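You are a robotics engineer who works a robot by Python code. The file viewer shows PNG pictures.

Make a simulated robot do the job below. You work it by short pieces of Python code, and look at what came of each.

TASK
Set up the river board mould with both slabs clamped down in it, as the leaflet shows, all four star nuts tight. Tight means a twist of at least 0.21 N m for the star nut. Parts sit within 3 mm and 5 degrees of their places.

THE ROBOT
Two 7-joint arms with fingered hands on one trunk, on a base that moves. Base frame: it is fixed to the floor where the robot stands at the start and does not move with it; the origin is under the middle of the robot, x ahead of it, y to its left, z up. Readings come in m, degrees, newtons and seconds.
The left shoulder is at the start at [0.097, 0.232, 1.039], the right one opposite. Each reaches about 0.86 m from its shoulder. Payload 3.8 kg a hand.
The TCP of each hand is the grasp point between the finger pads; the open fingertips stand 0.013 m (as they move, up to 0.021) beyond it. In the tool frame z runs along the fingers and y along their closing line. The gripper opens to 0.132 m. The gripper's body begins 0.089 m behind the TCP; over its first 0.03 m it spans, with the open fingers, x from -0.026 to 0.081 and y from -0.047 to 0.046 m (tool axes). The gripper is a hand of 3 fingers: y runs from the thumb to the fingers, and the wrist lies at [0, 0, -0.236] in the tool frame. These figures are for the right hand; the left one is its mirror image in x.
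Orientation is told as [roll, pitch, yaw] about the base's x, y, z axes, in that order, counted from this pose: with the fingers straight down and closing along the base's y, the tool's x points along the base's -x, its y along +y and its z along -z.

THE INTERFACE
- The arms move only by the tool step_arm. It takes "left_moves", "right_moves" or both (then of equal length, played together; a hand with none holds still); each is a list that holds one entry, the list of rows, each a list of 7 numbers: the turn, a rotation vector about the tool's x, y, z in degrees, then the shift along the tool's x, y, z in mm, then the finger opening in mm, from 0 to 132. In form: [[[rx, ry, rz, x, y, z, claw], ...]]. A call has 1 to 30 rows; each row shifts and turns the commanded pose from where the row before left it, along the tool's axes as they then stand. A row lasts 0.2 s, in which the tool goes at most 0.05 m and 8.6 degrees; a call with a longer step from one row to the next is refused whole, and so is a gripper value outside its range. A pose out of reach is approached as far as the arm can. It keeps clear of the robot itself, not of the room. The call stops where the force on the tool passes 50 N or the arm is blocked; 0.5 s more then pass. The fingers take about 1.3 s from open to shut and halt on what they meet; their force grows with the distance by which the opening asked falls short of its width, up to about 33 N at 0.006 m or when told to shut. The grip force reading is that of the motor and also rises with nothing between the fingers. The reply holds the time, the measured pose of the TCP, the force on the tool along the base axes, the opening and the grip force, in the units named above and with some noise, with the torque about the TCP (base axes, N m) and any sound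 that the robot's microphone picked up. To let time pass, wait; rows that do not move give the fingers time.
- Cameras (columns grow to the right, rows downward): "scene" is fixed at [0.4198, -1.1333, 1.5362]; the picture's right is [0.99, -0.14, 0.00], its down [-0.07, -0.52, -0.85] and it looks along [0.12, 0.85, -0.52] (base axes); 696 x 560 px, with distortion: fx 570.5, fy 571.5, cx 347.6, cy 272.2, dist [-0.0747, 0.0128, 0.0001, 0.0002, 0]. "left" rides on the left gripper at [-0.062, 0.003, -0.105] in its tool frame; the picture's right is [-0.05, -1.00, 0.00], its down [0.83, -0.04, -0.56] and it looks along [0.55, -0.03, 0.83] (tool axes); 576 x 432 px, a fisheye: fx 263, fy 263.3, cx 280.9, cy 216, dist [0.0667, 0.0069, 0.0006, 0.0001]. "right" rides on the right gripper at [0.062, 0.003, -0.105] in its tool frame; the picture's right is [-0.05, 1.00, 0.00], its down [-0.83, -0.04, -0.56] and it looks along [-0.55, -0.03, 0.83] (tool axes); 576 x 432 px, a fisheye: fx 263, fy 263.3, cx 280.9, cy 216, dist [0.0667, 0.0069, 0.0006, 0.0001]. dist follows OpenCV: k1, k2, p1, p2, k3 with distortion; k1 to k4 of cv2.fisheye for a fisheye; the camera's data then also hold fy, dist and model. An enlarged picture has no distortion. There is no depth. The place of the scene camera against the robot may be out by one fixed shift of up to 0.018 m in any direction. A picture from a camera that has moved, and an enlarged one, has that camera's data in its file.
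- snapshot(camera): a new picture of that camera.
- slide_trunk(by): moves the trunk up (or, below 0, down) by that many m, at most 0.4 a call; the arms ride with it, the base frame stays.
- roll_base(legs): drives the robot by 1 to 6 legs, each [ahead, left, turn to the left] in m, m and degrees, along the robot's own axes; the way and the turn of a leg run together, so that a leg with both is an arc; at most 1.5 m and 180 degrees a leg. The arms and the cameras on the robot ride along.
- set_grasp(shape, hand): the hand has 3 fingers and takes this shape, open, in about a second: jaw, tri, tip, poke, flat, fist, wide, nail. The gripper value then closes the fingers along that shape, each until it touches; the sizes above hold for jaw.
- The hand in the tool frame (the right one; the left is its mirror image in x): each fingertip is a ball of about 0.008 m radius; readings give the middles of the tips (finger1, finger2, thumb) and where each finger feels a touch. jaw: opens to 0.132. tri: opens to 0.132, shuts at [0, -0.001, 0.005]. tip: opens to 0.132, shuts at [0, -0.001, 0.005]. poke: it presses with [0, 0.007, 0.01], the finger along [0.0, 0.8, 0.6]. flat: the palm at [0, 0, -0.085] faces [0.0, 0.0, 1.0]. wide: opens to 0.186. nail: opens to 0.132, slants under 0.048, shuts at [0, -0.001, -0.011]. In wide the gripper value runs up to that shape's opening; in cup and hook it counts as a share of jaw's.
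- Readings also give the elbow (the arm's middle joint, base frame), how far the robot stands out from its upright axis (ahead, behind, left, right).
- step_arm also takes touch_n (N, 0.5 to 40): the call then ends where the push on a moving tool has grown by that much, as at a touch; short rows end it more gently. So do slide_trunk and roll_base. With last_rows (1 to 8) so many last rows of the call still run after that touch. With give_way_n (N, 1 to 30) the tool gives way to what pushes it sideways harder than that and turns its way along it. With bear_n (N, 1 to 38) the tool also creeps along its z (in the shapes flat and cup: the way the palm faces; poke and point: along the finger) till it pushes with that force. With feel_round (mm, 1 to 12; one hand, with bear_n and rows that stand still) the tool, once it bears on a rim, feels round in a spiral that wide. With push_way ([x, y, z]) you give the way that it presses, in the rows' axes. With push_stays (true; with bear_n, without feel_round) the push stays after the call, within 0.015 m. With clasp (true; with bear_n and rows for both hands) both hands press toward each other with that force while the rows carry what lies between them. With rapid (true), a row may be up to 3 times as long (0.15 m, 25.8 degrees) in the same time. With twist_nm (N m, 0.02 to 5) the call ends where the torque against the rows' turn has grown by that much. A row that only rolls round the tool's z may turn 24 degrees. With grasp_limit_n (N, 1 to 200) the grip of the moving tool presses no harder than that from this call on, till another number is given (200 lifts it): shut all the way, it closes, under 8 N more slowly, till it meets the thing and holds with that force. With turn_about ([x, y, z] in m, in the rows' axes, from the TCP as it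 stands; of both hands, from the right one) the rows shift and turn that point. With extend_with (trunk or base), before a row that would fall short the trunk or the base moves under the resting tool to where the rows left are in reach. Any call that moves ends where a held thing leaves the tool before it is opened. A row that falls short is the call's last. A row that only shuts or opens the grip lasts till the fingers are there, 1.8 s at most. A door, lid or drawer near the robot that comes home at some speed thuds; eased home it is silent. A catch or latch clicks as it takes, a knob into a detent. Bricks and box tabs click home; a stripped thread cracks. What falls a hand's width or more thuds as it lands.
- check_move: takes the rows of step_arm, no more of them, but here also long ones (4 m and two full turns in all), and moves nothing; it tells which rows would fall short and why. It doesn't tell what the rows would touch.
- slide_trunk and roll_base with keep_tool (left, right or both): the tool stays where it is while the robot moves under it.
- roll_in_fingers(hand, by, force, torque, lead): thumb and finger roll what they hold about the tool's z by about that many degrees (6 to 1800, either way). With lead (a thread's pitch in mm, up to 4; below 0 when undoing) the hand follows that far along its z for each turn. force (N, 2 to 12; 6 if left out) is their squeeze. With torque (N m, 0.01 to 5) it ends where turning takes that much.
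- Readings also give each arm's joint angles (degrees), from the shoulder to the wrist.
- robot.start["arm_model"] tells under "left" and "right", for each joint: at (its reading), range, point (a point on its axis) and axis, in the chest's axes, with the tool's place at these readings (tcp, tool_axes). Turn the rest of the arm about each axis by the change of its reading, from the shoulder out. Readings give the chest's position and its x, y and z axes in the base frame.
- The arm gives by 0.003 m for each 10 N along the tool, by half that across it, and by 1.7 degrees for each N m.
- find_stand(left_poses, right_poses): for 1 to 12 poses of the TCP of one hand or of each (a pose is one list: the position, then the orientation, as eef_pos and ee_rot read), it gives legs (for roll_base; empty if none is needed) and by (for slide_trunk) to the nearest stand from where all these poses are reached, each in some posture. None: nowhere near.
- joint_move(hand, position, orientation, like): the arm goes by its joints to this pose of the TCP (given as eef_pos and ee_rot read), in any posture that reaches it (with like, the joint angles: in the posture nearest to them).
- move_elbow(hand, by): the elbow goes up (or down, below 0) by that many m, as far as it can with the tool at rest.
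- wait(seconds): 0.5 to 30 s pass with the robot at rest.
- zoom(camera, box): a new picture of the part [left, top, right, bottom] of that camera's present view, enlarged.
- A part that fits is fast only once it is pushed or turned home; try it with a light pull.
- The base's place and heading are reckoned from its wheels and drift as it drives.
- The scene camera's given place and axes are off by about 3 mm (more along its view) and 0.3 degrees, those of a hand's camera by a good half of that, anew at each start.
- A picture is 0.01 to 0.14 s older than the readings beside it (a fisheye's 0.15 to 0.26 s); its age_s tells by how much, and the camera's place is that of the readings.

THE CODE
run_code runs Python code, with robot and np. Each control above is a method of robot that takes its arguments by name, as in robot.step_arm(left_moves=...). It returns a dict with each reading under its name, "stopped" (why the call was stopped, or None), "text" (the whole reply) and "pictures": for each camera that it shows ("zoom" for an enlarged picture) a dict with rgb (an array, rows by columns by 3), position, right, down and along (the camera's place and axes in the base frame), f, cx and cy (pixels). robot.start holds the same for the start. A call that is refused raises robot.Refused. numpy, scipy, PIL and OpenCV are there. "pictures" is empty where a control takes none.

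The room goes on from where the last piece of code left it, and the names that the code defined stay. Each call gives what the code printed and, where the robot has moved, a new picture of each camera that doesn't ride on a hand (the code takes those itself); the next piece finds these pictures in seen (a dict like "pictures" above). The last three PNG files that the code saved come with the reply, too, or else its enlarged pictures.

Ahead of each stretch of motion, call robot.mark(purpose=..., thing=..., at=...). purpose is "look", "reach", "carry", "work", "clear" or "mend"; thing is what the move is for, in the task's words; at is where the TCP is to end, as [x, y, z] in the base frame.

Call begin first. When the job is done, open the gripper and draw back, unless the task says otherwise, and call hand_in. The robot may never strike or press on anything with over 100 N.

Request:
begin()

```text
The code runs in /workdir/runs/start0.
clock: 0.0
left_eef_pos: [0.5212, -0.0414, 1.0724]
left_ee_rot: [-0.1, -0.1, 0.0]
left_force: [-0.2, 0.4, -0.5]
left_moment: [0.0, -0.02, 0.0]
left_grip_width: 0.132
left_finger_force: 0.1
left_shape: jaw
left_fingertips: [[-0.0115, 0.0739, 0.0057], [0.0121, 0.0744, 0.0047], [0.0001, -0.0754, 0.0031]]
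left_joint angles: [144.8, 29.5, -65.5, 57.9, -74.9, 114.0, -23.8]
left_elbow: [0.3881, 0.1941, 1.1772]
right_eef_pos: [0.3098, -0.3124, 1.1197]
right_ee_rot: [0.0, 0.0, 0.0]
right_force: [1.0, 0.6, -0.3]
right_moment: [0.0, 0.04, 0.02]
right_grip_width: 0.132
right_finger_force: 0.0
right_shape: jaw
right_fingertips: [[0.012, 0.0743, 0.0047], [-0.0121, 0.0743, 0.0054], [-0.0001, -0.0754, 0.004]]
right_joint angles: [46.5, 128.1, 29.6, 107.0, 142.0, -113.9, -43.0]
right_elbow: [0.1159, -0.4921, 1.2156]
trunk travel left (down, up): [-0.325, 0.157]
robot x, y, heading: [0.0009, 0.0017, 0.2]
stands out: [0.607, 0.283, 0.296, 0.57]
chest position: [0.0526, -0.0005, 1.0246]
chest axes: [[0.8578, 0.0, -0.514], [0.0, 1.0, 0.0], [0.514, 0.0, 0.8578]]
at 0 s; pictures: scene
```

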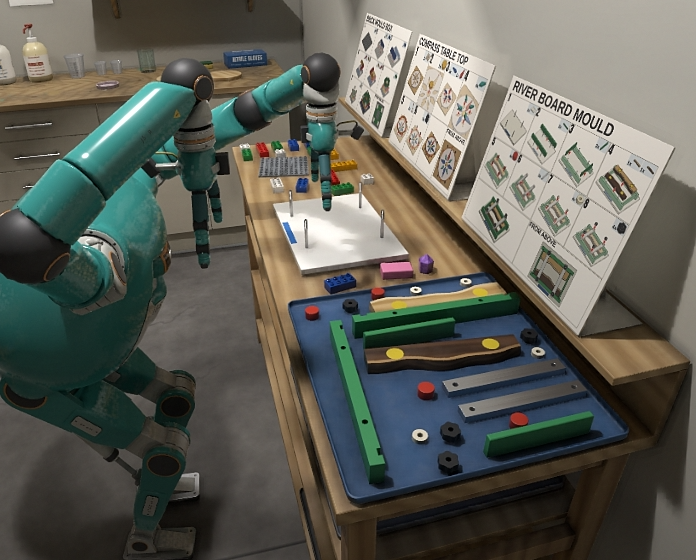

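```python
import numpy as np, cv2, json
from PIL import Image
print(robot.start.keys())
print({k:(v if k!='rgb' else v.shape) for k,v in robot.start['pictures']['scene'].items()})
r=robot.zoom(camera='scene', box=[455,70,685,340])
Image.fromarray(r['pictures']['zoom']['rgb']).save('leaf.png')
print({k:(v if k!='rgb' else v.shape) for k,v in r['pictures']['zoom'].items()})
print(r['text'])
print(robot.start['arm_model'])
```

```text
dict_keys(['stopped', 'text', 'clock', 'left_eef_pos', 'left_ee_rot', 'left_force', 'left_moment', 'left_grip_width', 'left_finger_force', 'left_shape', 'left_fingertips', 'left_joint angles', 'left_elbow', 'right_eef_pos', 'right_ee_rot', 'right_force', 'right_moment', 'right_grip_width', 'right_finger_force', 'right_shape', 'right_fingertips', 'right_joint angles', 'right_elbow', 'trunk travel left (down, up)', 'robot x, y, heading', 'stands out', 'chest position', 'chest axes', 'pictures', 'arm_model'])
{'position': array([ 0.4198, -1.1333,  1.5362]), 'right': array([ 0.9907, -0.1359,  0.    ]), 'down': array([-0.0708, -0.5158, -0.8538]), 'along': array([ 0.116 ,  0.8458, -0.5207]), 'f': 570.5, 'cx': 347.6, 'cy': 272.2, 'fy': 571.5, 'dist': array([-0.0747,  0.0128,  0.0001,  0.0002,  0.    ]), 'model': 'radial', 'age_s': 0.024, 'rgb': (560, 696, 3)}
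{'position': array([ 0.4198, -1.1333,  1.5362]), 'right': array([ 0.9907, -0.1359,  0.    ]), 'down': array([-0.0708, -0.5158, -0.8538]), 'along': array([ 0.116 ,  0.8458, -0.5207]), 'f': 1150.4, 'cx': -57.7, 'cy': 421.6, 'age_s': 0.024, 'rgb': (562, 696, 3)}
2.02 times; it has an f, cx and cy of its own
{'left': {'at': [144.77, 29.48, -65.45, 57.85, -74.88, 114.01, -23.79], 'range': [[-66.0, 170.0], [-23.0, 147.0], [-147.0, 147.0], [2.0, 144.0], [-164.0, 164.0], [-115.0, 115.0], [-172.0, 172.0]], 'point': [[0.02, 0.1739, 0.0], [0.0318, 0.232, 0.0354], [0.0863, 0.2288, 0.1152], [0.2068, 0.1929, 0.305], [0.2347, 0.1277, 0.3751], [0.2564, -0.0414, 0.4841], [0.2846, -0.0414, 0.4369]], 'axis': [[0.0, -0.9553, -0.2955], [-0.8168, -0.1705, 0.5511], [-0.5637, 0.0325, -0.8253], [0.794, -0.2541, -0.5523], [-0.1072, 0.8357, -0.5386], [0.7848, 0.4037, 0.4702], [-0.514, 0.0001, 0.8578]], 'slides': [False, False, False, False, False, False, False], 'tcp': [0.3779, -0.0415, 0.2813], 'tool_axes': [[-0.8578, -0.0002, -0.514], [-0.0002, 1.0, -0.0002], [0.514, -0.0001, -0.8578]]}, 'right': {'at': [46.54, 128.11, 29.65, 106.97, 142.03, -113.89, -42.99], 'range': [[-66.0, 170.0], [-23.0, 147.0], [-147.0, 147.0], [2.0, 144.0], [-164.0, 164.0], [-115.0, 115.0], [-172.0, 172.0]], 'point': [[0.02, -0.1739, 0.0], [0.0348, -0.241, 0.0061], [0.0097, -0.3203, 0.0555], [-0.041, -0.492, 0.196], [-0.015, -0.4477, 0.2814], [0.0511, -0.3123, 0.4165], [0.0794, -0.3123, 0.3694]], 'axis': [[0.0, -0.9553, 0.2955], [-0.6878, -0.2145, -0.6935], [-0.2592, -0.8198, 0.5107], [-0.9295, 0.3553, 0.0987], [0.3266, 0.6689, 0.6678], [0.6274, -0.6818, 0.3761], [0.514, -0.0001, -0.8578]], 'slides': [False, False, False, False, False, False, False], 'tcp': [0.1726, -0.3123, 0.2138], 'tool_axes': [[-0.8578, 0.0, -0.514],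 [0.0, 1.0, -0.0001], [0.514, -0.0001, -0.8578]]}}
at 0 s; pictures: leaf.png
```

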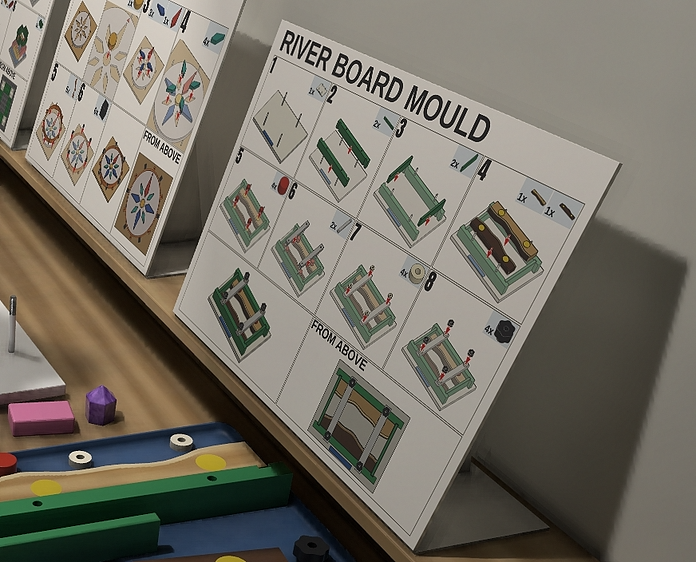

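```python
def Z(box,name=None,cam='scene'):
    r=robot.zoom(camera=cam, box=box)
    p=r['pictures']['zoom']
    if name: Image.fromarray(p['rgb']).save(name)
    return p
z1=Z([480,90,590,180],'a.png')
z2=Z([555,110,665,200],'b.png')
z3=Z([470,145,580,245],'c.png')
```

```text
at 0 s; pictures: a.png, b.png, c.png
```

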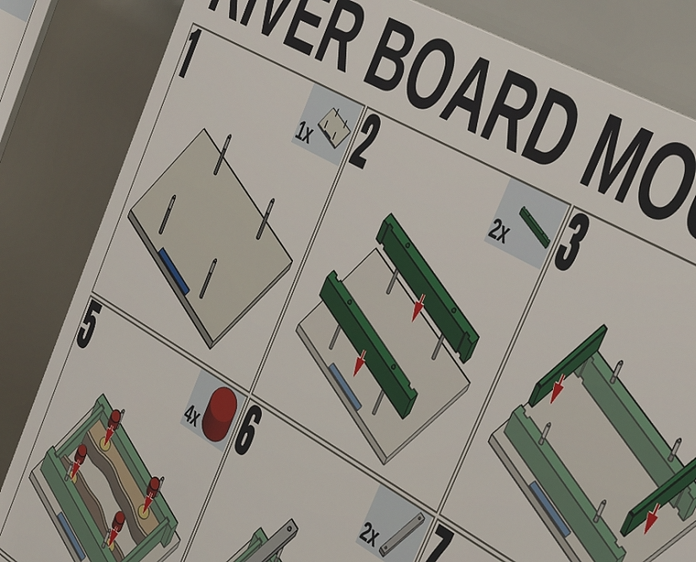

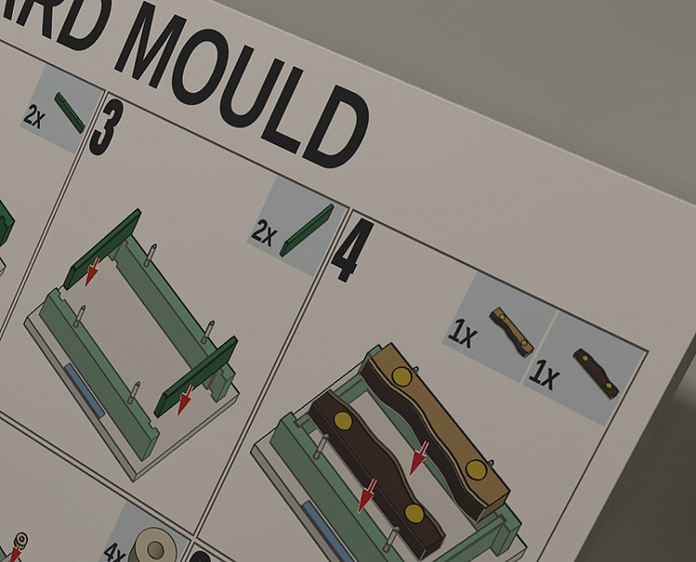

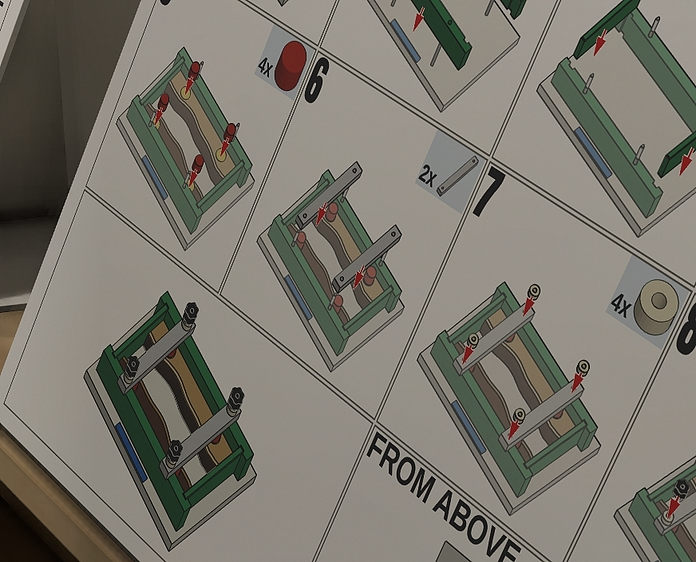

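```python
z4=Z([535,175,645,275],'a.png')
z5=Z([505,225,605,315],'b.png')
z6=Z([455,175,545,265],'c.png')
```

```text
at 0 s; pictures: a.png, b.png, c.png
```

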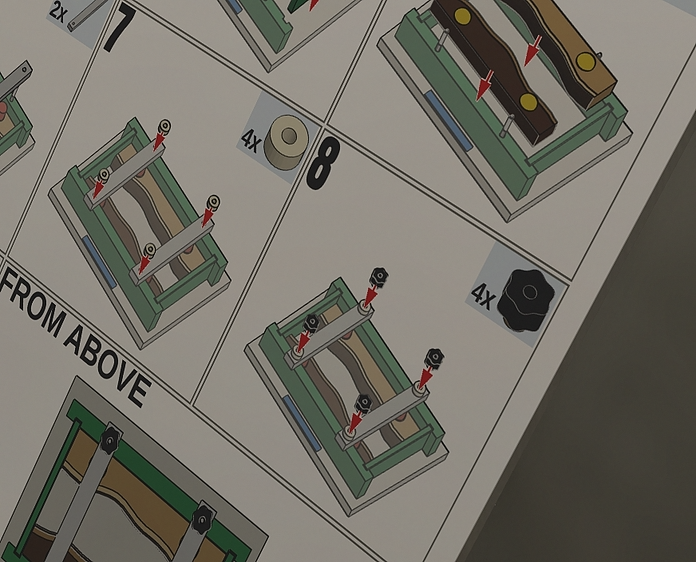

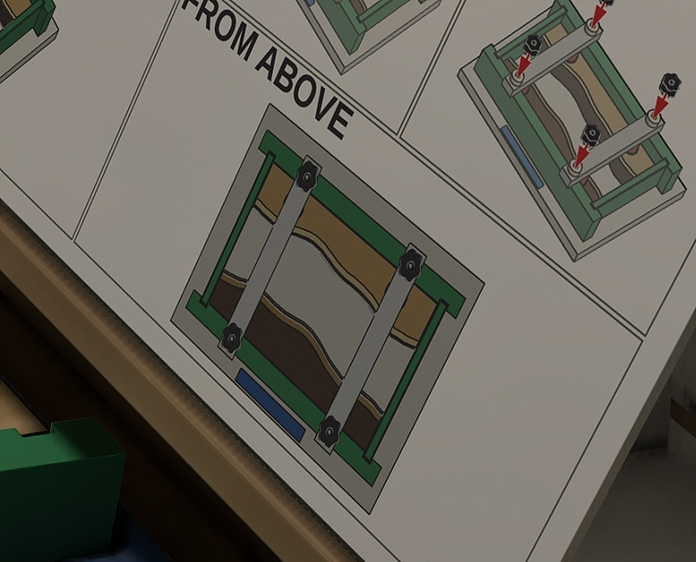

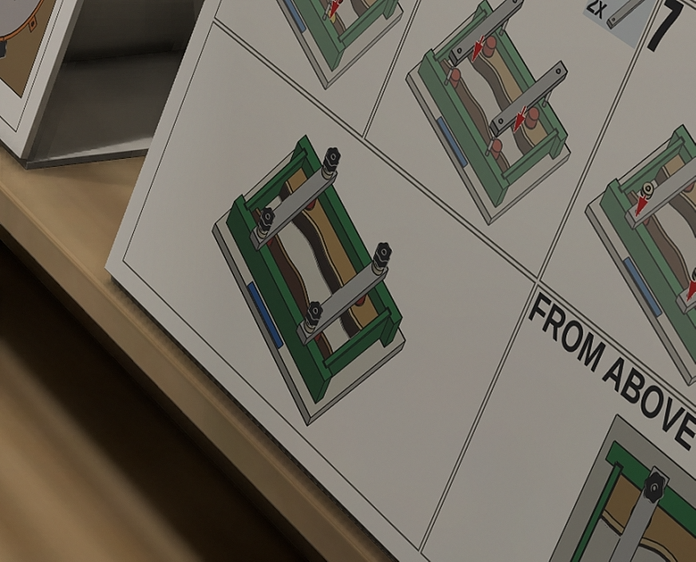

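```python
zb=Z([265,170,425,290],'a.png')
zt1=Z([290,265,450,395],'b.png')
zt2=Z([420,265,580,395],'c.png')
```

```text
at 0 s; pictures: a.png, b.png, c.png
```

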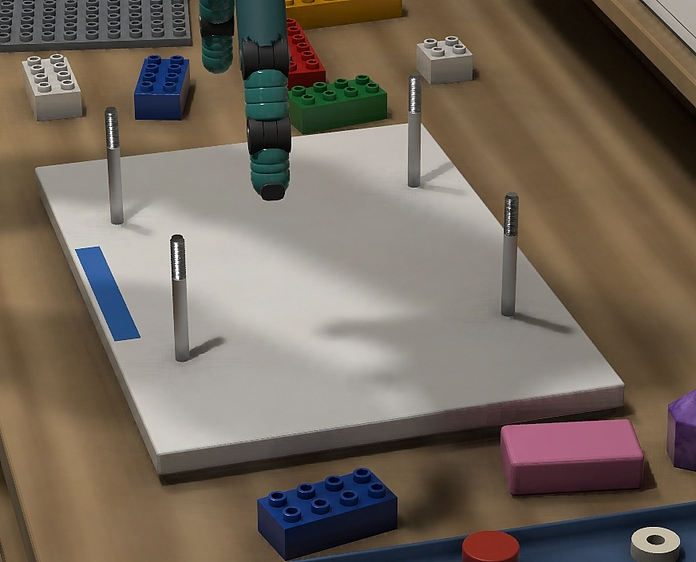

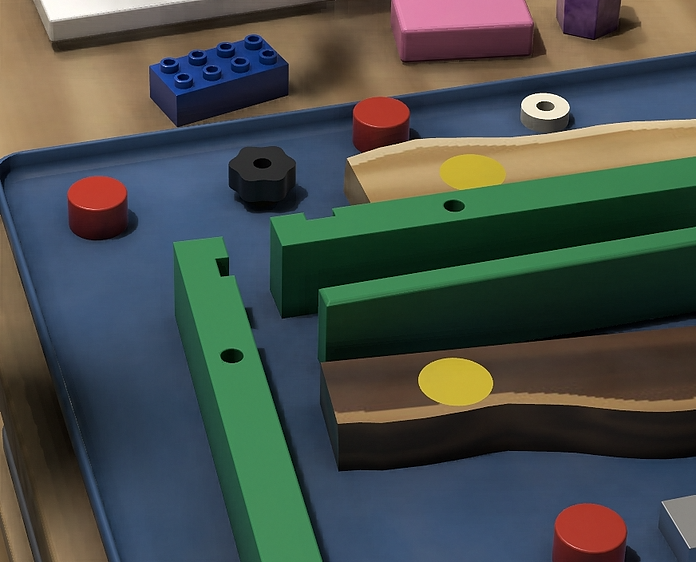

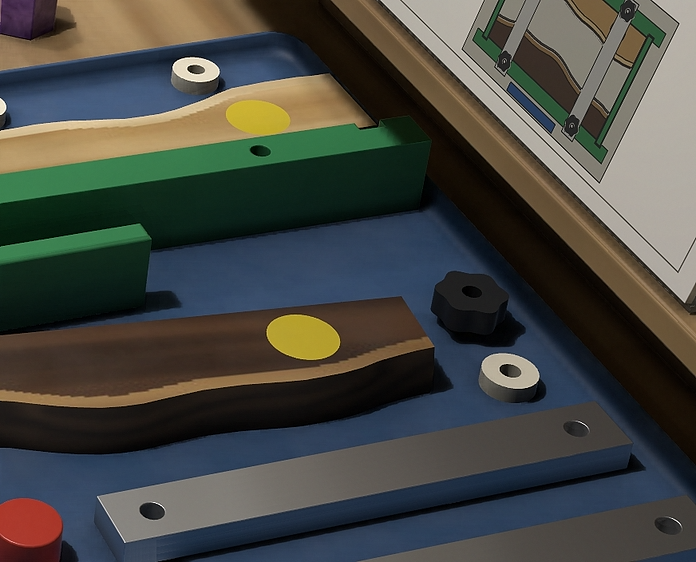

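```python
zt3=Z([320,370,480,500],'a.png')
zt4=Z([450,345,630,490],'b.png')
zt5=Z([280,250,640,530],'c.png')
```

```text
at 0 s; pictures: a.png, b.png, c.png
```

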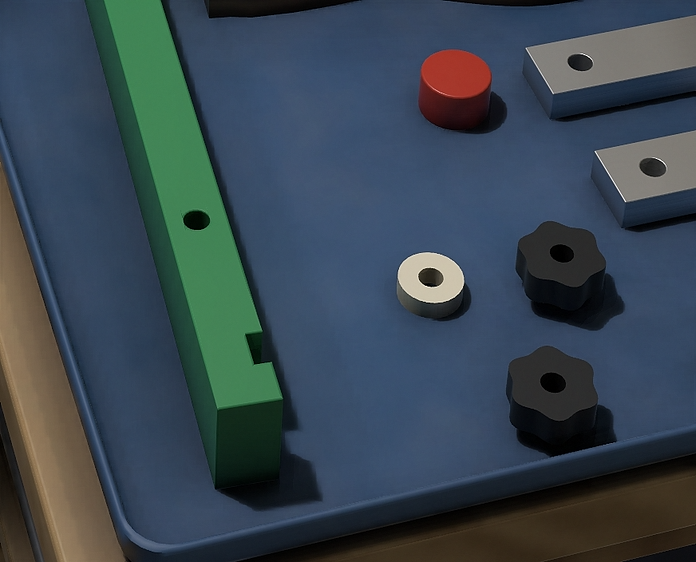

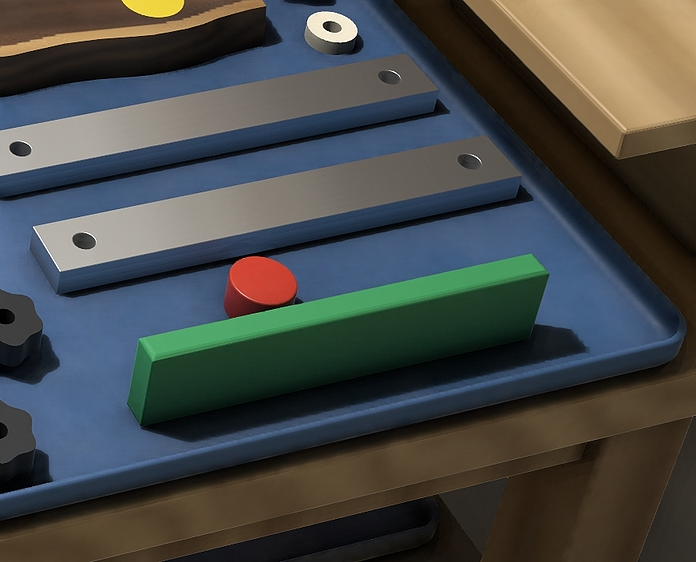

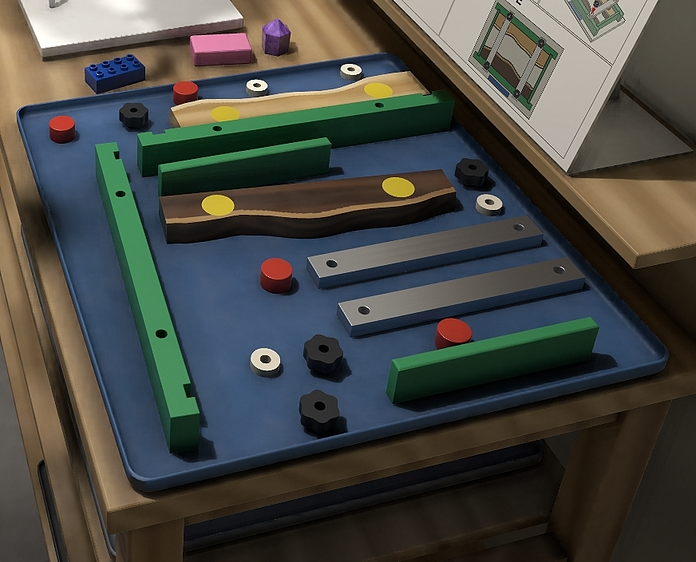

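```python
def S(cam,name=None):
    r=robot.snapshot(camera=cam)
    p=r['pictures'][cam]
    if name: Image.fromarray(p['rgb']).save(name)
    return p
L0=S('left','a.png'); R0=S('right','b.png')
for p in (L0,R0): print({k:(v if k!='rgb' else v.shape) for k,v in p.items()})
```

```text
{'position': array([ 0.5815, -0.0386,  1.1761]), 'right': array([ 5.270e-02, -9.986e-01, -5.000e-04]), 'down': array([-0.8307, -0.0442,  0.555 ]), 'along': array([-0.5543, -0.0287, -0.8318]), 'f': 263.0, 'cx': 280.9, 'cy': 216.0, 'fy': 263.3, 'dist': array([0.0667, 0.0069, 0.0006, 0.0001]), 'model': 'fisheye', 'age_s': 0.185, 'rgb': (432, 576, 3)}
{'position': array([ 0.2466, -0.3097,  1.2253]), 'right': array([ 5.100e-02,  9.987e-01, -1.000e-04]), 'down': array([ 0.8314, -0.0424,  0.5541]), 'along': array([ 0.5533, -0.0283, -0.8324]), 'f': 263.0, 'cx': 280.9, 'cy': 216.0, 'fy': 263.3, 'dist': array([0.0667, 0.0069, 0.0006, 0.0001]), 'model': 'fisheye', 'age_s': 0.233, 'rgb': (432, 576, 3)}
at 0 s; pictures: a.png, b.png
```

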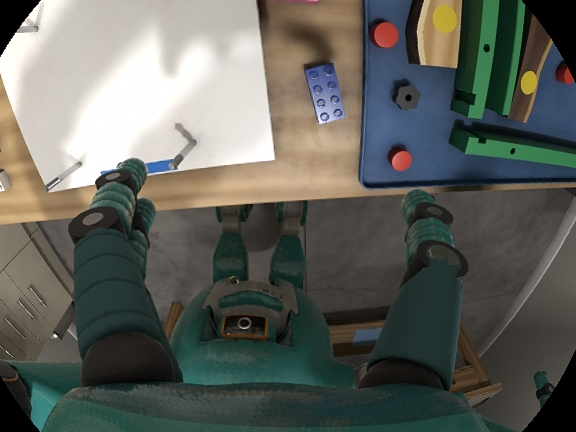

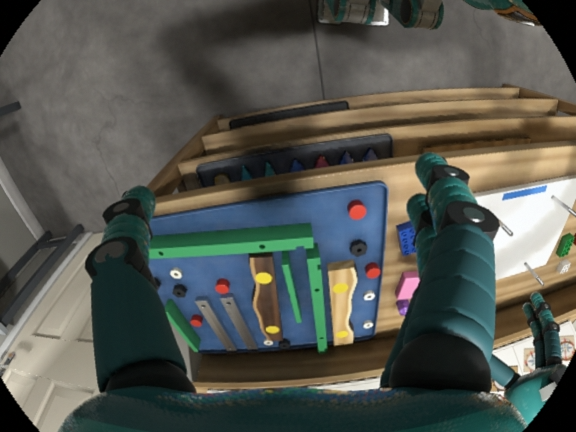

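```python
from scipy.spatial.transform import Rotation as Rot
def ray(p,uv):
    uv=np.array(uv,float).reshape(-1,1,2)
    K=np.array([[p['f'],0,p['cx']],[0,p.get('fy',p['f']),p['cy']],[0,0,1.]])
    m=p.get('model')
    if m=='fisheye': n=cv2.fisheye.undistortPoints(uv,K,np.array(p['dist'],float))
    elif m=='radial': n=cv2.undistortPoints(uv,K,np.array(p['dist'],float))
    else: n=(uv-np.array([p['cx'],p['cy']]))/np.array([K[0,0],K[1,1]])
    n=n.reshape(-1,2)
    d=n[:,:1]*p['right']+n[:,1:]*p['down']+p['along']
    return d/np.linalg.norm(d,axis=1,keepdims=True)
def bp(p,uv,z):
    d=ray(p,uv); t=(z-p['position'][2])/d[:,2]
    o=p['position']+d*t[:,None]
    return o[0] if np.ndim(uv)==1 else o
def proj(p,X):
    X=np.array(X,float); one=X.ndim==1
    X=X.reshape(-1,3)-p['position']
    M=np.array([p['right'],p['down'],p['along']]).T
    c=np.linalg.solve(M,X.T).T
    fx,fy=p['f'],p.get('fy',p['f'])
    m=p.get('model')
    if m=='fisheye':
        r=np.hypot(c[:,0],c[:,1]); th=np.arctan2(r,c[:,2]); k=p['dist']
        td=th*(1+k[0]*th**2+k[1]*th**4+k[2]*th**6+k[3]*th**8)
        n=c[:,:2]*(td/np.maximum(r,1e-9))[:,None]
    else:
        n=c[:,:2]/c[:,2:]
        if m=='radial':
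            k=p['dist']; x,y=n[:,0],n[:,1]; r2=x*x+y*y; rad=1+k[0]*r2+k[1]*r2*r2+k[4]*r2**3
            n=np.stack([x*rad+2*k[2]*x*y+k[3]*(r2+2*x*x), y*rad+k[2]*(r2+2*y*y)+2*k[3]*x*y],1)
    o=n*np.array([fx,fy])+np.array([p['cx'],p['cy']])
    return o[0] if one else o
def tri(obs):
    A=np.zeros((3,3));b=np.zeros(3);ds=[]
    for p,uv in obs:
        d=ray(p,uv)[0]; P=np.eye(3)-np.outer(d,d); A+=P; b+=P@p['position']; ds.append((P,p['position']))
    X=np.linalg.solve(A,b)
    return X,[round(1000*np.linalg.norm(P@(X-o)),1) for P,o in ds]
np.set_printoptions(precision=4,suppress=True,linewidth=150)
Lz1=Z([340,0,576,200],'a.png','left')
Lz2=Z([0,0,290,220],'b.png','left')
Rz1=Z([130,170,420,380],'c.png','right')
for p in (Lz1,Lz2,Rz1): print({k:(v if k!='rgb' else v.shape) for k,v in p.items()})
```

```text
{'position': array([ 0.5815, -0.0386,  1.1761]), 'right': array([ 0.0527, -0.9986, -0.0005]), 'down': array([-0.8307, -0.0442,  0.555 ]), 'along': array([-0.5543, -0.0287, -0.8318]), 'f': 276.6, 'cx': -17.3, 'cy': 592.9, 'age_s': 0.185, 'rgb': (576, 576, 3)}
{'position': array([ 0.5815, -0.0386,  1.1761]), 'right': array([ 0.0527, -0.9986, -0.0005]), 'down': array([-0.8307, -0.0442,  0.555 ]), 'along': array([-0.5543, -0.0287, -0.8318]), 'f': 263.4, 'cx': 564.7, 'cy': 564.7, 'age_s': 0.185, 'rgb': (576, 576, 3)}
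{'position': array([ 0.2466, -0.3097,  1.2253]), 'right': array([ 0.051 ,  0.9987, -0.0001]), 'down': array([ 0.8314, -0.0424,  0.5541]), 'along': array([ 0.5533, -0.0283, -0.8324]), 'f': 425.4, 'cx': 302.0, 'cy': 165.0, 'age_s': 0.233, 'rgb': (576, 576, 3)}
at 0 s; pictures: a.png, b.png, c.png
```

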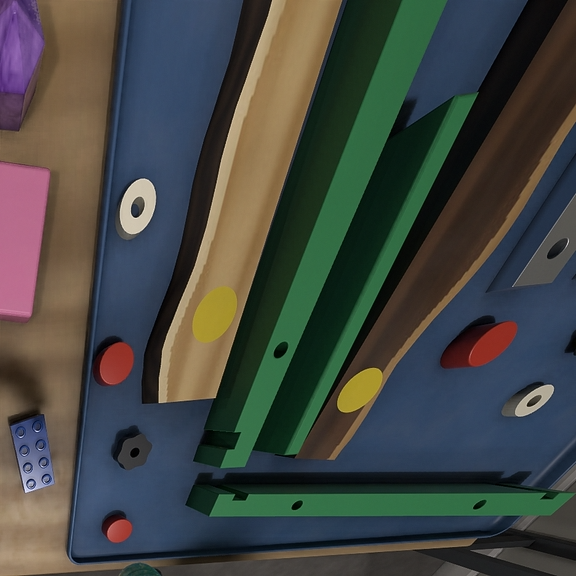

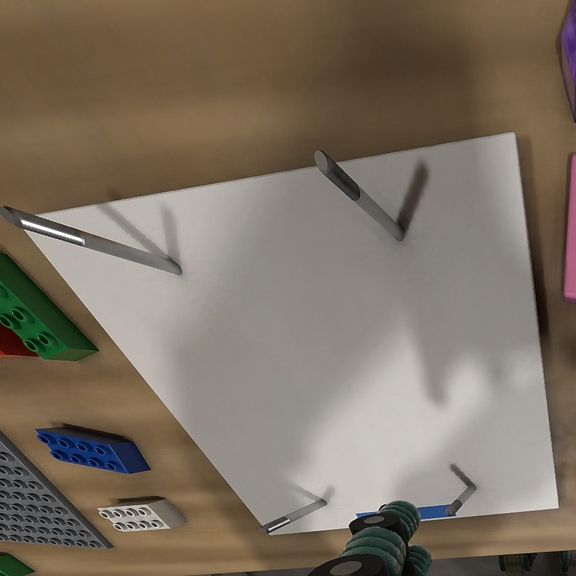

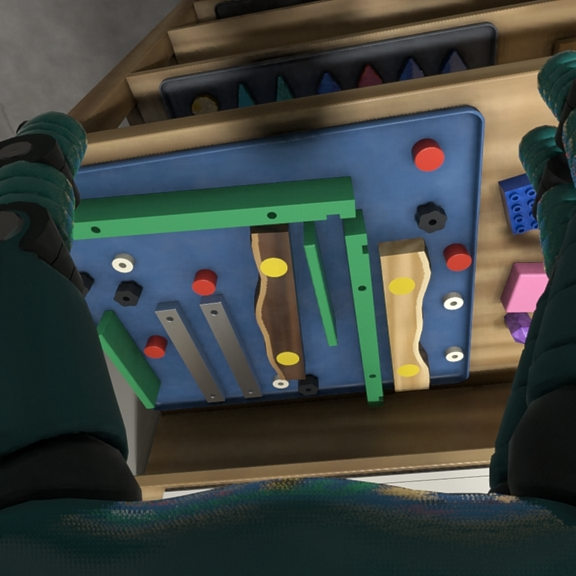

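```python
F={'puck1':[(118,528),(428,156),(zt1,(98,190))],
'nut1':[(134,453),(431,219),(zt1,(262,162))],
'puck2':[(117,363),(458,258),(zt1,(381,110))],
'w1':[(138,207),(454,302),(zt1,(545,105))],
'yl':[(215,314),(402,286),(zt1,(473,172))],
'yd':[(360,390),(273,267),(zt1,(456,381))],
'Ah1':[(297,505),(272,215),(zt1,(232,355))],
'Ah2':[(479,504),(96,229),(zt3,(196,220))],
'Bh1':[(281,350),(362,288),(zt1,(454,205))],
'w3':[(536,398),(123,264),(zt3,(431,277))],
'puck3':[(494,343),(204,283),(zt3,(456,71))],
'bar1h':[(558,249),(214,312),(zt3,(580,62))]}
for k,(a,b,c) in F.items():
    X,e=tri([(Lz1,a),(Rz1,b)]); X2,e2=tri([(Lz1,a),(Rz1,b),c])
    print(k,X,e,X2,e2, bp(c[0],c[1],X[2])-X)
```

```text
puck1 [ 0.4764 -0.1979  0.8733] [np.float64(0.2), np.float64(0.2)] [ 0.4764 -0.1969  0.8765] [np.float64(1.2), np.float64(2.4), np.float64(2.2)] [0.0007 0.0093 0.    ]
nut1 [ 0.5535 -0.1869  0.8781] [np.float64(0.3), np.float64(0.3)] [ 0.554  -0.1864  0.8793] [np.float64(0.7), np.float64(1.2), np.float64(1.5)] [0.002  0.0038 0.    ]
puck2 [ 0.6184 -0.1486  0.8754] [np.float64(1.0), np.float64(1.0)] [ 0.6183 -0.1481  0.8774] [np.float64(0.8), np.float64(2.1), np.float64(1.7)] [ 0.0018  0.0061 -0.    ]
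w1 [ 0.7021 -0.1389  0.8705] [np.float64(0.1), np.float64(0.1)] [ 0.7032 -0.1391  0.8692] [np.float64(0.6), np.float64(0.7), np.float64(0.6)] [ 0.0009 -0.0028  0.    ]
yl [ 0.6505 -0.2113  0.8848] [np.float64(0.6), np.float64(0.6)] [ 0.6508 -0.2117  0.8838] [np.float64(0.6), np.float64(1.0), np.float64(0.6)] [-0.0003 -0.0029 -0.    ]
yd [ 0.6121 -0.3612  0.8828] [np.float64(1.0), np.float64(1.0)] [ 0.6116 -0.3607  0.8836] [np.float64(1.0), np.float64(1.2), np.float64(0.4)] [-0.0005  0.0019  0.    ]
Ah1 [ 0.5191 -0.3529  0.9012] [np.float64(0.9), np.float64(0.9)] [ 0.5191 -0.3528  0.9014] [np.float64(0.9), np.float64(0.9), np.float64(0.1)] [0.     0.0004 0.    ]
Ah2 [ 0.5292 -0.5337  0.9   ] [np.float64(1.1), np.float64(1.1)] [ 0.5286 -0.5324  0.9012] [np.float64(1.3), np.float64(1.3), np.float64(0.6)] [-0.0007  0.0031  0.    ]
Bh1 [ 0.6303 -0.261   0.9022] [np.float64(1.0), np.float64(1.0)] [ 0.6305 -0.2613  0.9016] [np.float64(1.0), np.float64(1.1), np.float64(0.4)] [-0.0001 -0.0018  0.    ]
w3 [ 0.6161 -0.5432  0.8668] [np.float64(0.2), np.float64(0.2)] [ 0.6145 -0.5408  0.8688] [np.float64(1.5), np.float64(1.2), np.float64(1.1)] [-0.0018  0.0051  0.    ]
puck3 [ 0.6468 -0.4501  0.8753] [np.float64(1.5), np.float64(1.5)] [ 0.6458 -0.4479  0.8778] [np.float64(1.4), np.float64(2.7), np.float64(1.7)] [0.0009 0.0072 0.    ]
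bar1h [ 0.6985 -0.4452  0.8752] [np.float64(1.0), np.float64(1.0)] [ 0.6981 -0.4449  0.8756] [np.float64(1.0), np.float64(1.1), np.float64(0.3)] [-0.0006  0.0007  0.    ]
at 0 s; pictures: none, as the robot has not moved
```

```python
def T(obs,name=''):
    X,e=tri(obs); print(name,X,[float(x) for x in e]); return X
for k,(a,b) in {'s_nr_base':((400,235),(509,313)),'s_nr_top':((322,160),(512,196)),'s_fr_base':((179,270),(414,185)),'s_fr_top':((10,214),(414,78)),
 's_nl_base':((472,487),(182,358)),'s_nl_top':((452,509),(177,238)),'s_fl_base':((324,502),(117,221)),'s_fl_top':((268,530),(111,110)),
 'c_nl':((557,508),(157,455)),'c_nr':((514,132),(623,384))}.items():
    T([(Lz2,a),(zb,b)],k)
def ortho(p,xr,yr,z,res=0.0005,grid=0.05,gain=1.0):
    # image: up = +x, left = +y
    xs=np.arange(xr[1],xr[0],-res); ys=np.arange(yr[1],yr[0],-res)
    Xg,Yg=np.meshgrid(xs,ys,indexing='ij')
    P=np.stack([Xg.ravel(),Yg.ravel(),np.full(Xg.size,z)],1)
    uv=proj(p,P).astype(np.float32).reshape(Xg.shape+(2,))
    im=cv2.remap(p['rgb'],uv[...,0],uv[...,1],cv2.INTER_CUBIC)
    im=np.clip(im.astype(float)*gain,0,255).astype(np.uint8)
    if grid:
        for x in np.arange(np.ceil(xr[0]/grid)*grid,xr[1],grid):
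            v=int(round((xr[1]-x)/res)); 
            ov=im.copy(); cv2.line(ov,(0,v),(im.shape[1],v),(255,255,255),1); im=cv2.addWeighted(ov,.35,im,.65,0)
            cv2.putText(im,'%.3f'%x,(2,v-2),0,0.38,(255,255,0),1)
        for y in np.arange(np.ceil(yr[0]/grid)*grid,yr[1],grid):
            u=int(round((yr[1]-y)/res)); 
            ov=im.copy(); cv2.line(ov,(u,0),(u,im.shape[0]),(255,255,255),1); im=cv2.addWeighted(ov,.35,im,.65,0)
            cv2.putText(im,'%.3f'%y,(u+2,12),0,0.38,(0,255,255),1)
    return im
def save(im,n): Image.fromarray(im).save(n)
save(ortho(zt5,(0.42,1.0),(-0.72,-0.08),0.90,0.0006,gain=1.3),'a.png')
save(ortho(zt5,(0.42,1.0),(-0.72,-0.08),0.877,0.0006,gain=1.3),'b.png')
```

```text
s_nr_base [0.6719 0.0891 0.8769] [1.6, 1.6]
s_nr_top [0.6726 0.0905 0.9496] [0.5, 0.5]
s_fr_base [0.6447 0.2671 0.8767] [1.8, 1.8]
s_fr_top [0.6466 0.2748 0.9455] [0.3, 0.3]
s_nl_base [0.4842 0.0617 0.8777] [1.0, 1.0]
s_nl_top [0.4857 0.0583 0.9516] [0.9, 0.9]
s_fl_base [0.4579 0.2357 0.8798] [0.9, 0.9]
s_fl_top [0.4583 0.231  0.9543] [0.5, 0.5]
c_nl [ 0.4636 -0.0358  0.8754] [1.2, 1.2]
c_nr [0.7194 0.0021 0.876 ] [0.2, 0.2]
at 0 s; pictures: a.png, b.png
```

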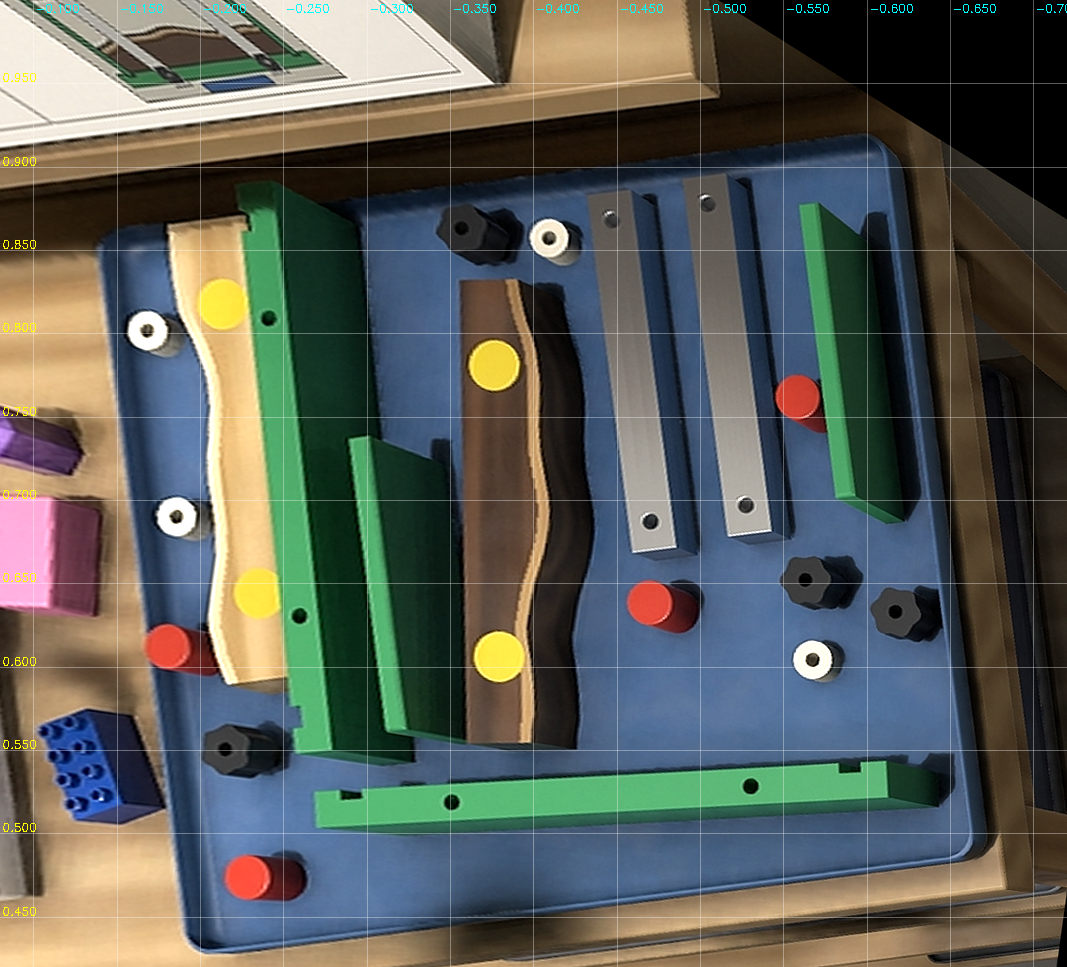

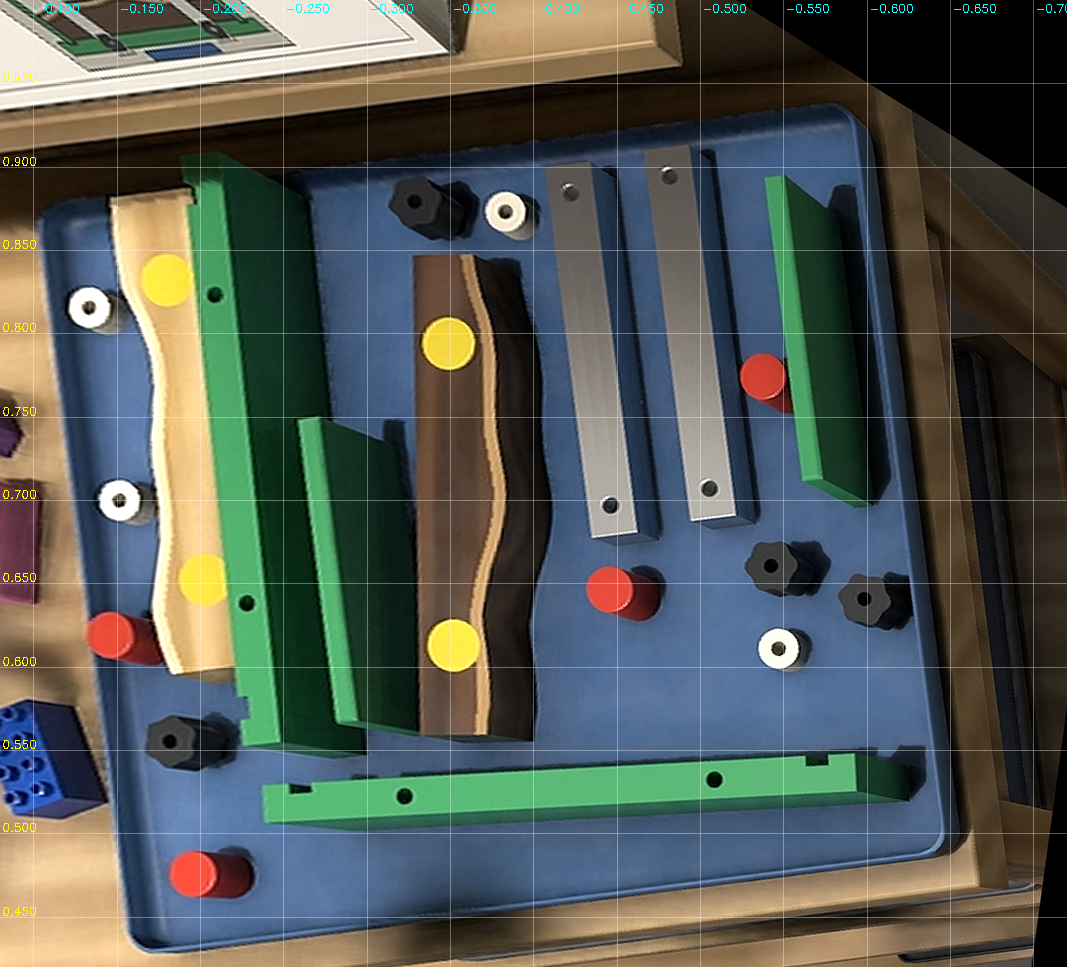

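```python
def fs(l=None,r=None):
    kw={}
    if l: kw['left_poses']=l
    if r: kw['right_poses']=r
    try:
        o=robot.find_stand(**kw); print(o['text'])
    except robot.Refused as e: print('refused',e)
allr=[[0.524,-0.443,0.89,0,0,93],[0.471,0.149,0.98,0,0,98],[0.658,0.178,0.98,0,0,98],[0.79,-0.578,0.89,0,0,7],[0.543,0.312,0.95,0,0,8],[0.8,-0.493,0.87,0,0,7],[0.877,-0.375,0.868,0,0,0],[0.645,0.27,0.96,0,0,8],[0.82,-0.122,0.868,0,0,8],[0.458,0.236,0.96,0,0,8]]
fs(r=allr)
fs(r=[allr[i] for i in (0,1,2,3,5,6)], l=[[0.543,0.312,0.95,0,0,8],[0.655,-0.305,0.89,0,0,7],[0.645,0.27,0.96,0,0,8],[0.82,-0.122,0.868,0,0,8]])
fs(r=[allr[i] for i in (0,1,2)])
za=Z([520,238,585,303],'a.png')
zs=Z([290,205,330,255],'b.png')
zs2=Z([150,120,215,185],'c.png','left')
```

```text
legs: [[0.225, -0.075, 0.0], [0.0, 0.0, 60.0]]
by: 0.1
legs: None
by: None
legs: [[0.15, 0.15, 0.0], [0.0, 0.0, 15.0]]
by: 0.1
at 0 s; pictures: scene, a.png, b.png, c.png
```

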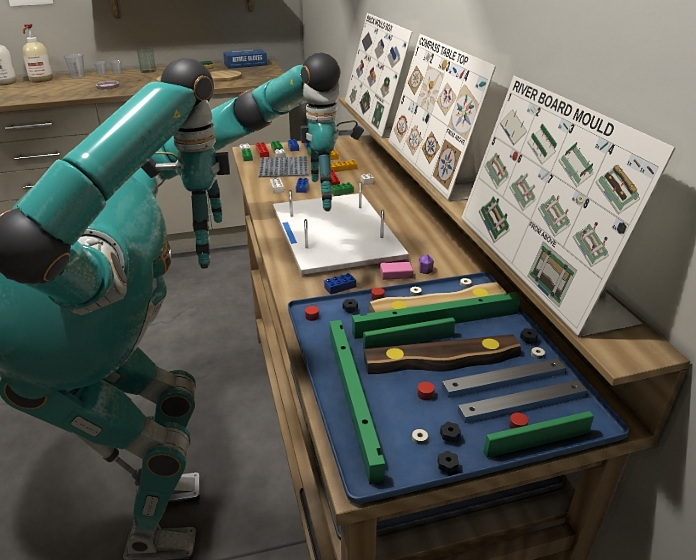

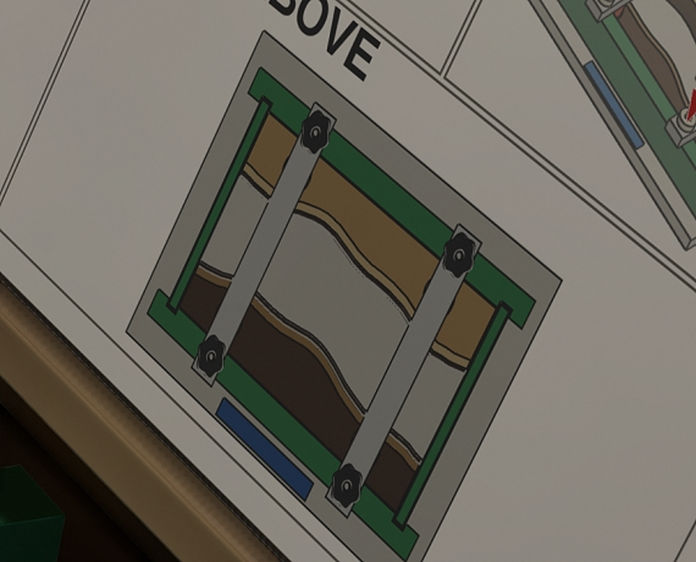

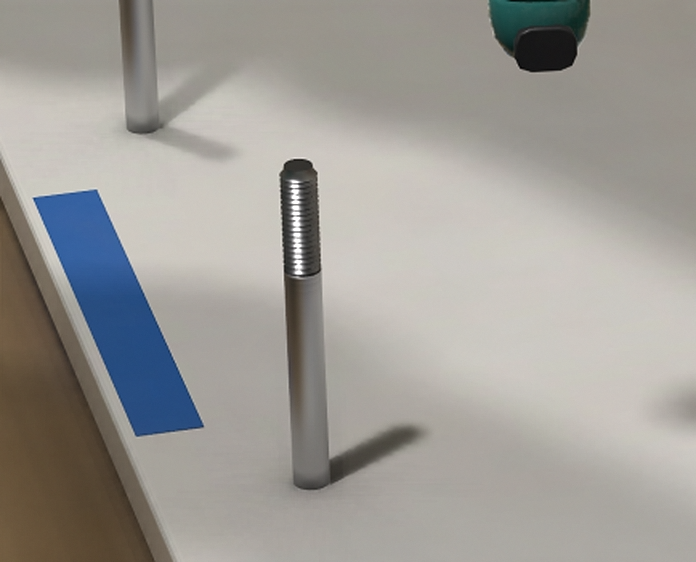

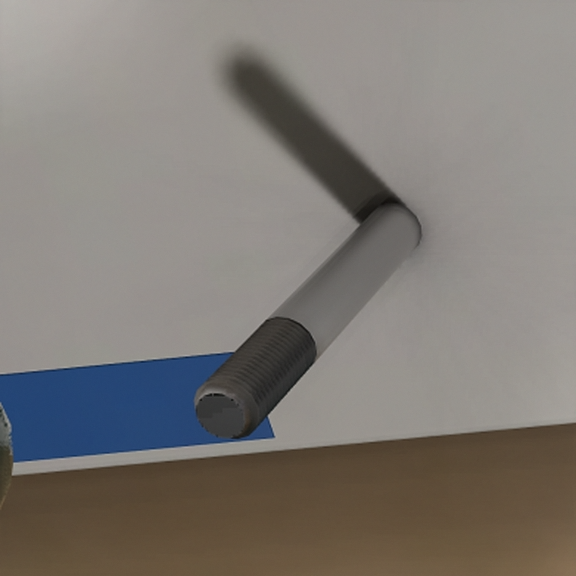

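```python
za=Z([518,240,584,310])
# plate corners of z5 -> za
cs=np.array([(269,103),(485,284),(370,514),(171,321)],float)
d=ray(z5,cs); cz=proj(za,za['position']+d); print(cz)
W,H=380,260; s=2.6; m=20
dst=np.array([(0,0),(W,0),(W,H),(0,H)],float)*s+m
Hm=cv2.getPerspectiveTransform(cz.astype(np.float32),dst.astype(np.float32))
im=cv2.warpPerspective(za['rgb'],Hm,(int(W*s+2*m),int(H*s+2*m)),flags=cv2.INTER_CUBIC)
save(np.clip(im*1.9,0,255).astype(np.uint8),'a.png')
for nm,uv in {'c_nl':(157,455),'c_nr':(623,384),'c_fr':(422,123),'c_fl':(36,168)}.items(): print(nm,bp(zb,uv,0.876))
save(ortho(Lz1,(0.45,0.85),(-0.45,-0.1),0.9,0.0004),'b.png')
save(ortho(Rz1,(0.45,0.95),(-0.65,-0.1),0.9,0.0006),'c.png')
print(zs['f'],zs2['f'])
```

```text
[[280.9308  11.5969]
 [559.1639 244.746 ]
 [411.0306 541.0127]
 [154.6954 292.4063]]
c_nl [ 0.4646 -0.0378  0.876 ]
c_nr [0.7197 0.0023 0.876 ]
c_fr [0.667  0.3637 0.876 ]
c_fl [0.4117 0.3268 0.876 ]
6403.8 1930.9
at 0 s; pictures: a.png, b.png, c.png
```

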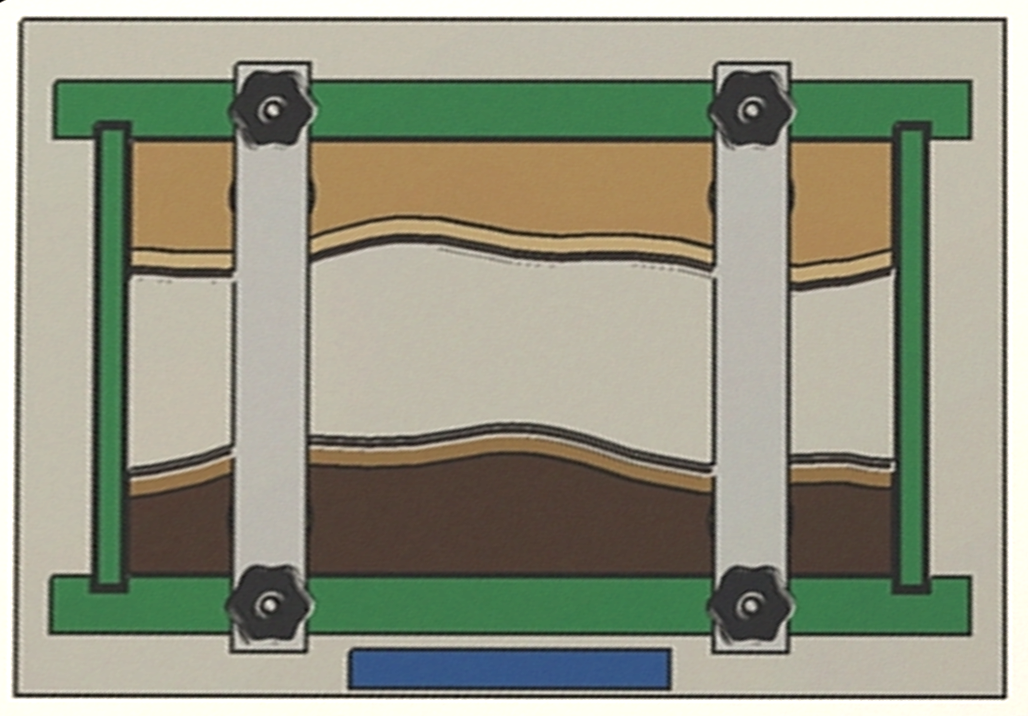

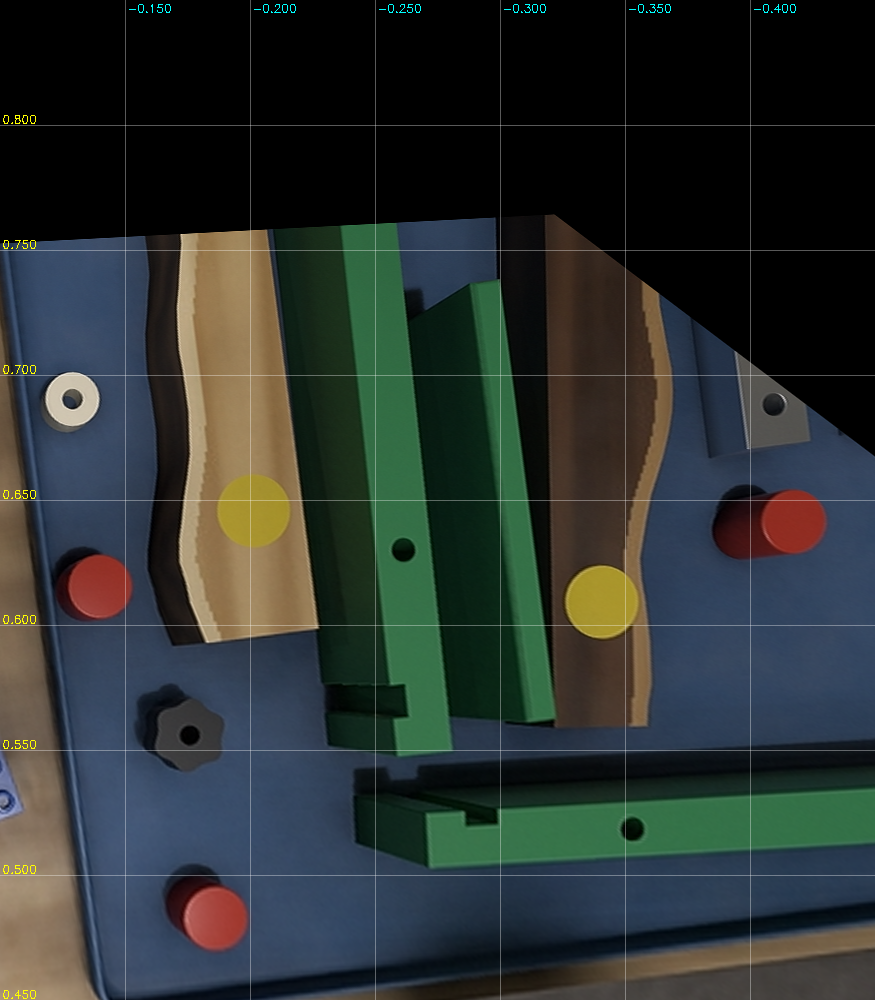

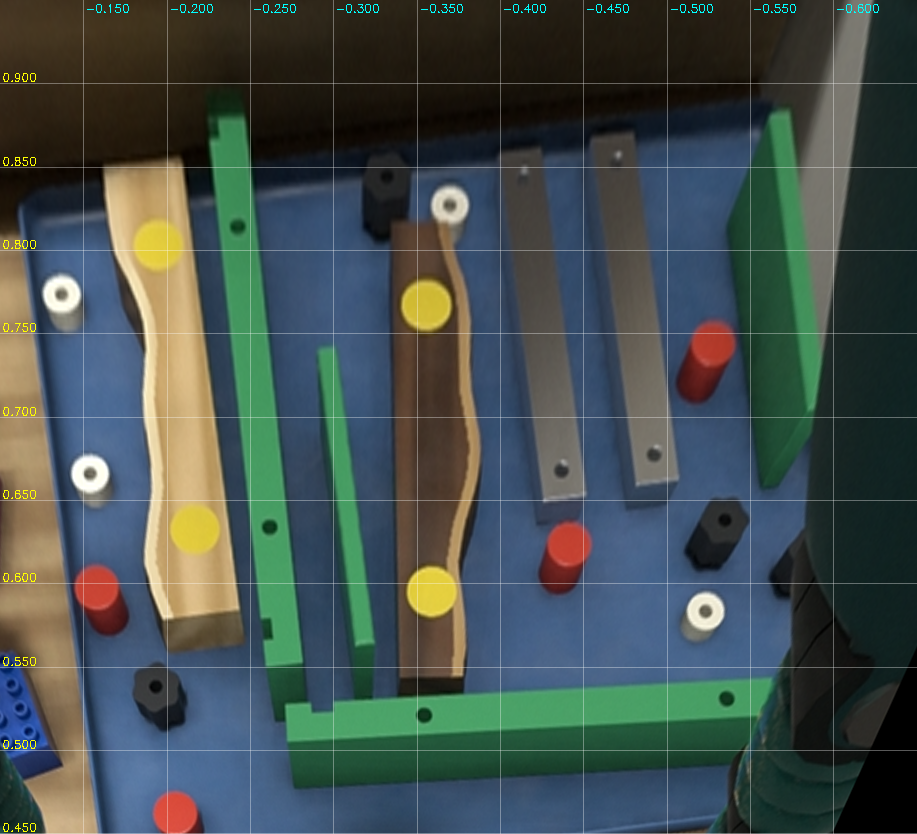

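```python
sc=S('scene')
zf=Z([0,250,380,560],'a.png')
zh=Z([160,90,360,280],'b.png')
print('feet',bp(sc,(194,535),0.03),bp(sc,(194,555),0.03),bp(sc,(132,556),0.03),bp(sc,(199,475),0.03),bp(sc,(199,497),0.03))
for uv in [(232,148),(255,235),(335,520),(655,440)]: print('table',bp(sc,uv,0.856))
zl=Z([150,150,420,400],'c.png','left')
```

```text
feet [ 0.1097 -0.086   0.03  ] [ 0.1147 -0.1507  0.03  ] [-0.0613 -0.1341  0.03  ] [0.1081 0.1327 0.03  ] [0.1145 0.0468 0.03  ]
table [0.2759 0.8762 0.856 ]
table [0.3605 0.1855 0.856 ]
table [ 0.4673 -0.6611  0.856 ]
table [ 0.982  -0.5961  0.856 ]
at 0 s; pictures: a.png, b.png, c.png
```

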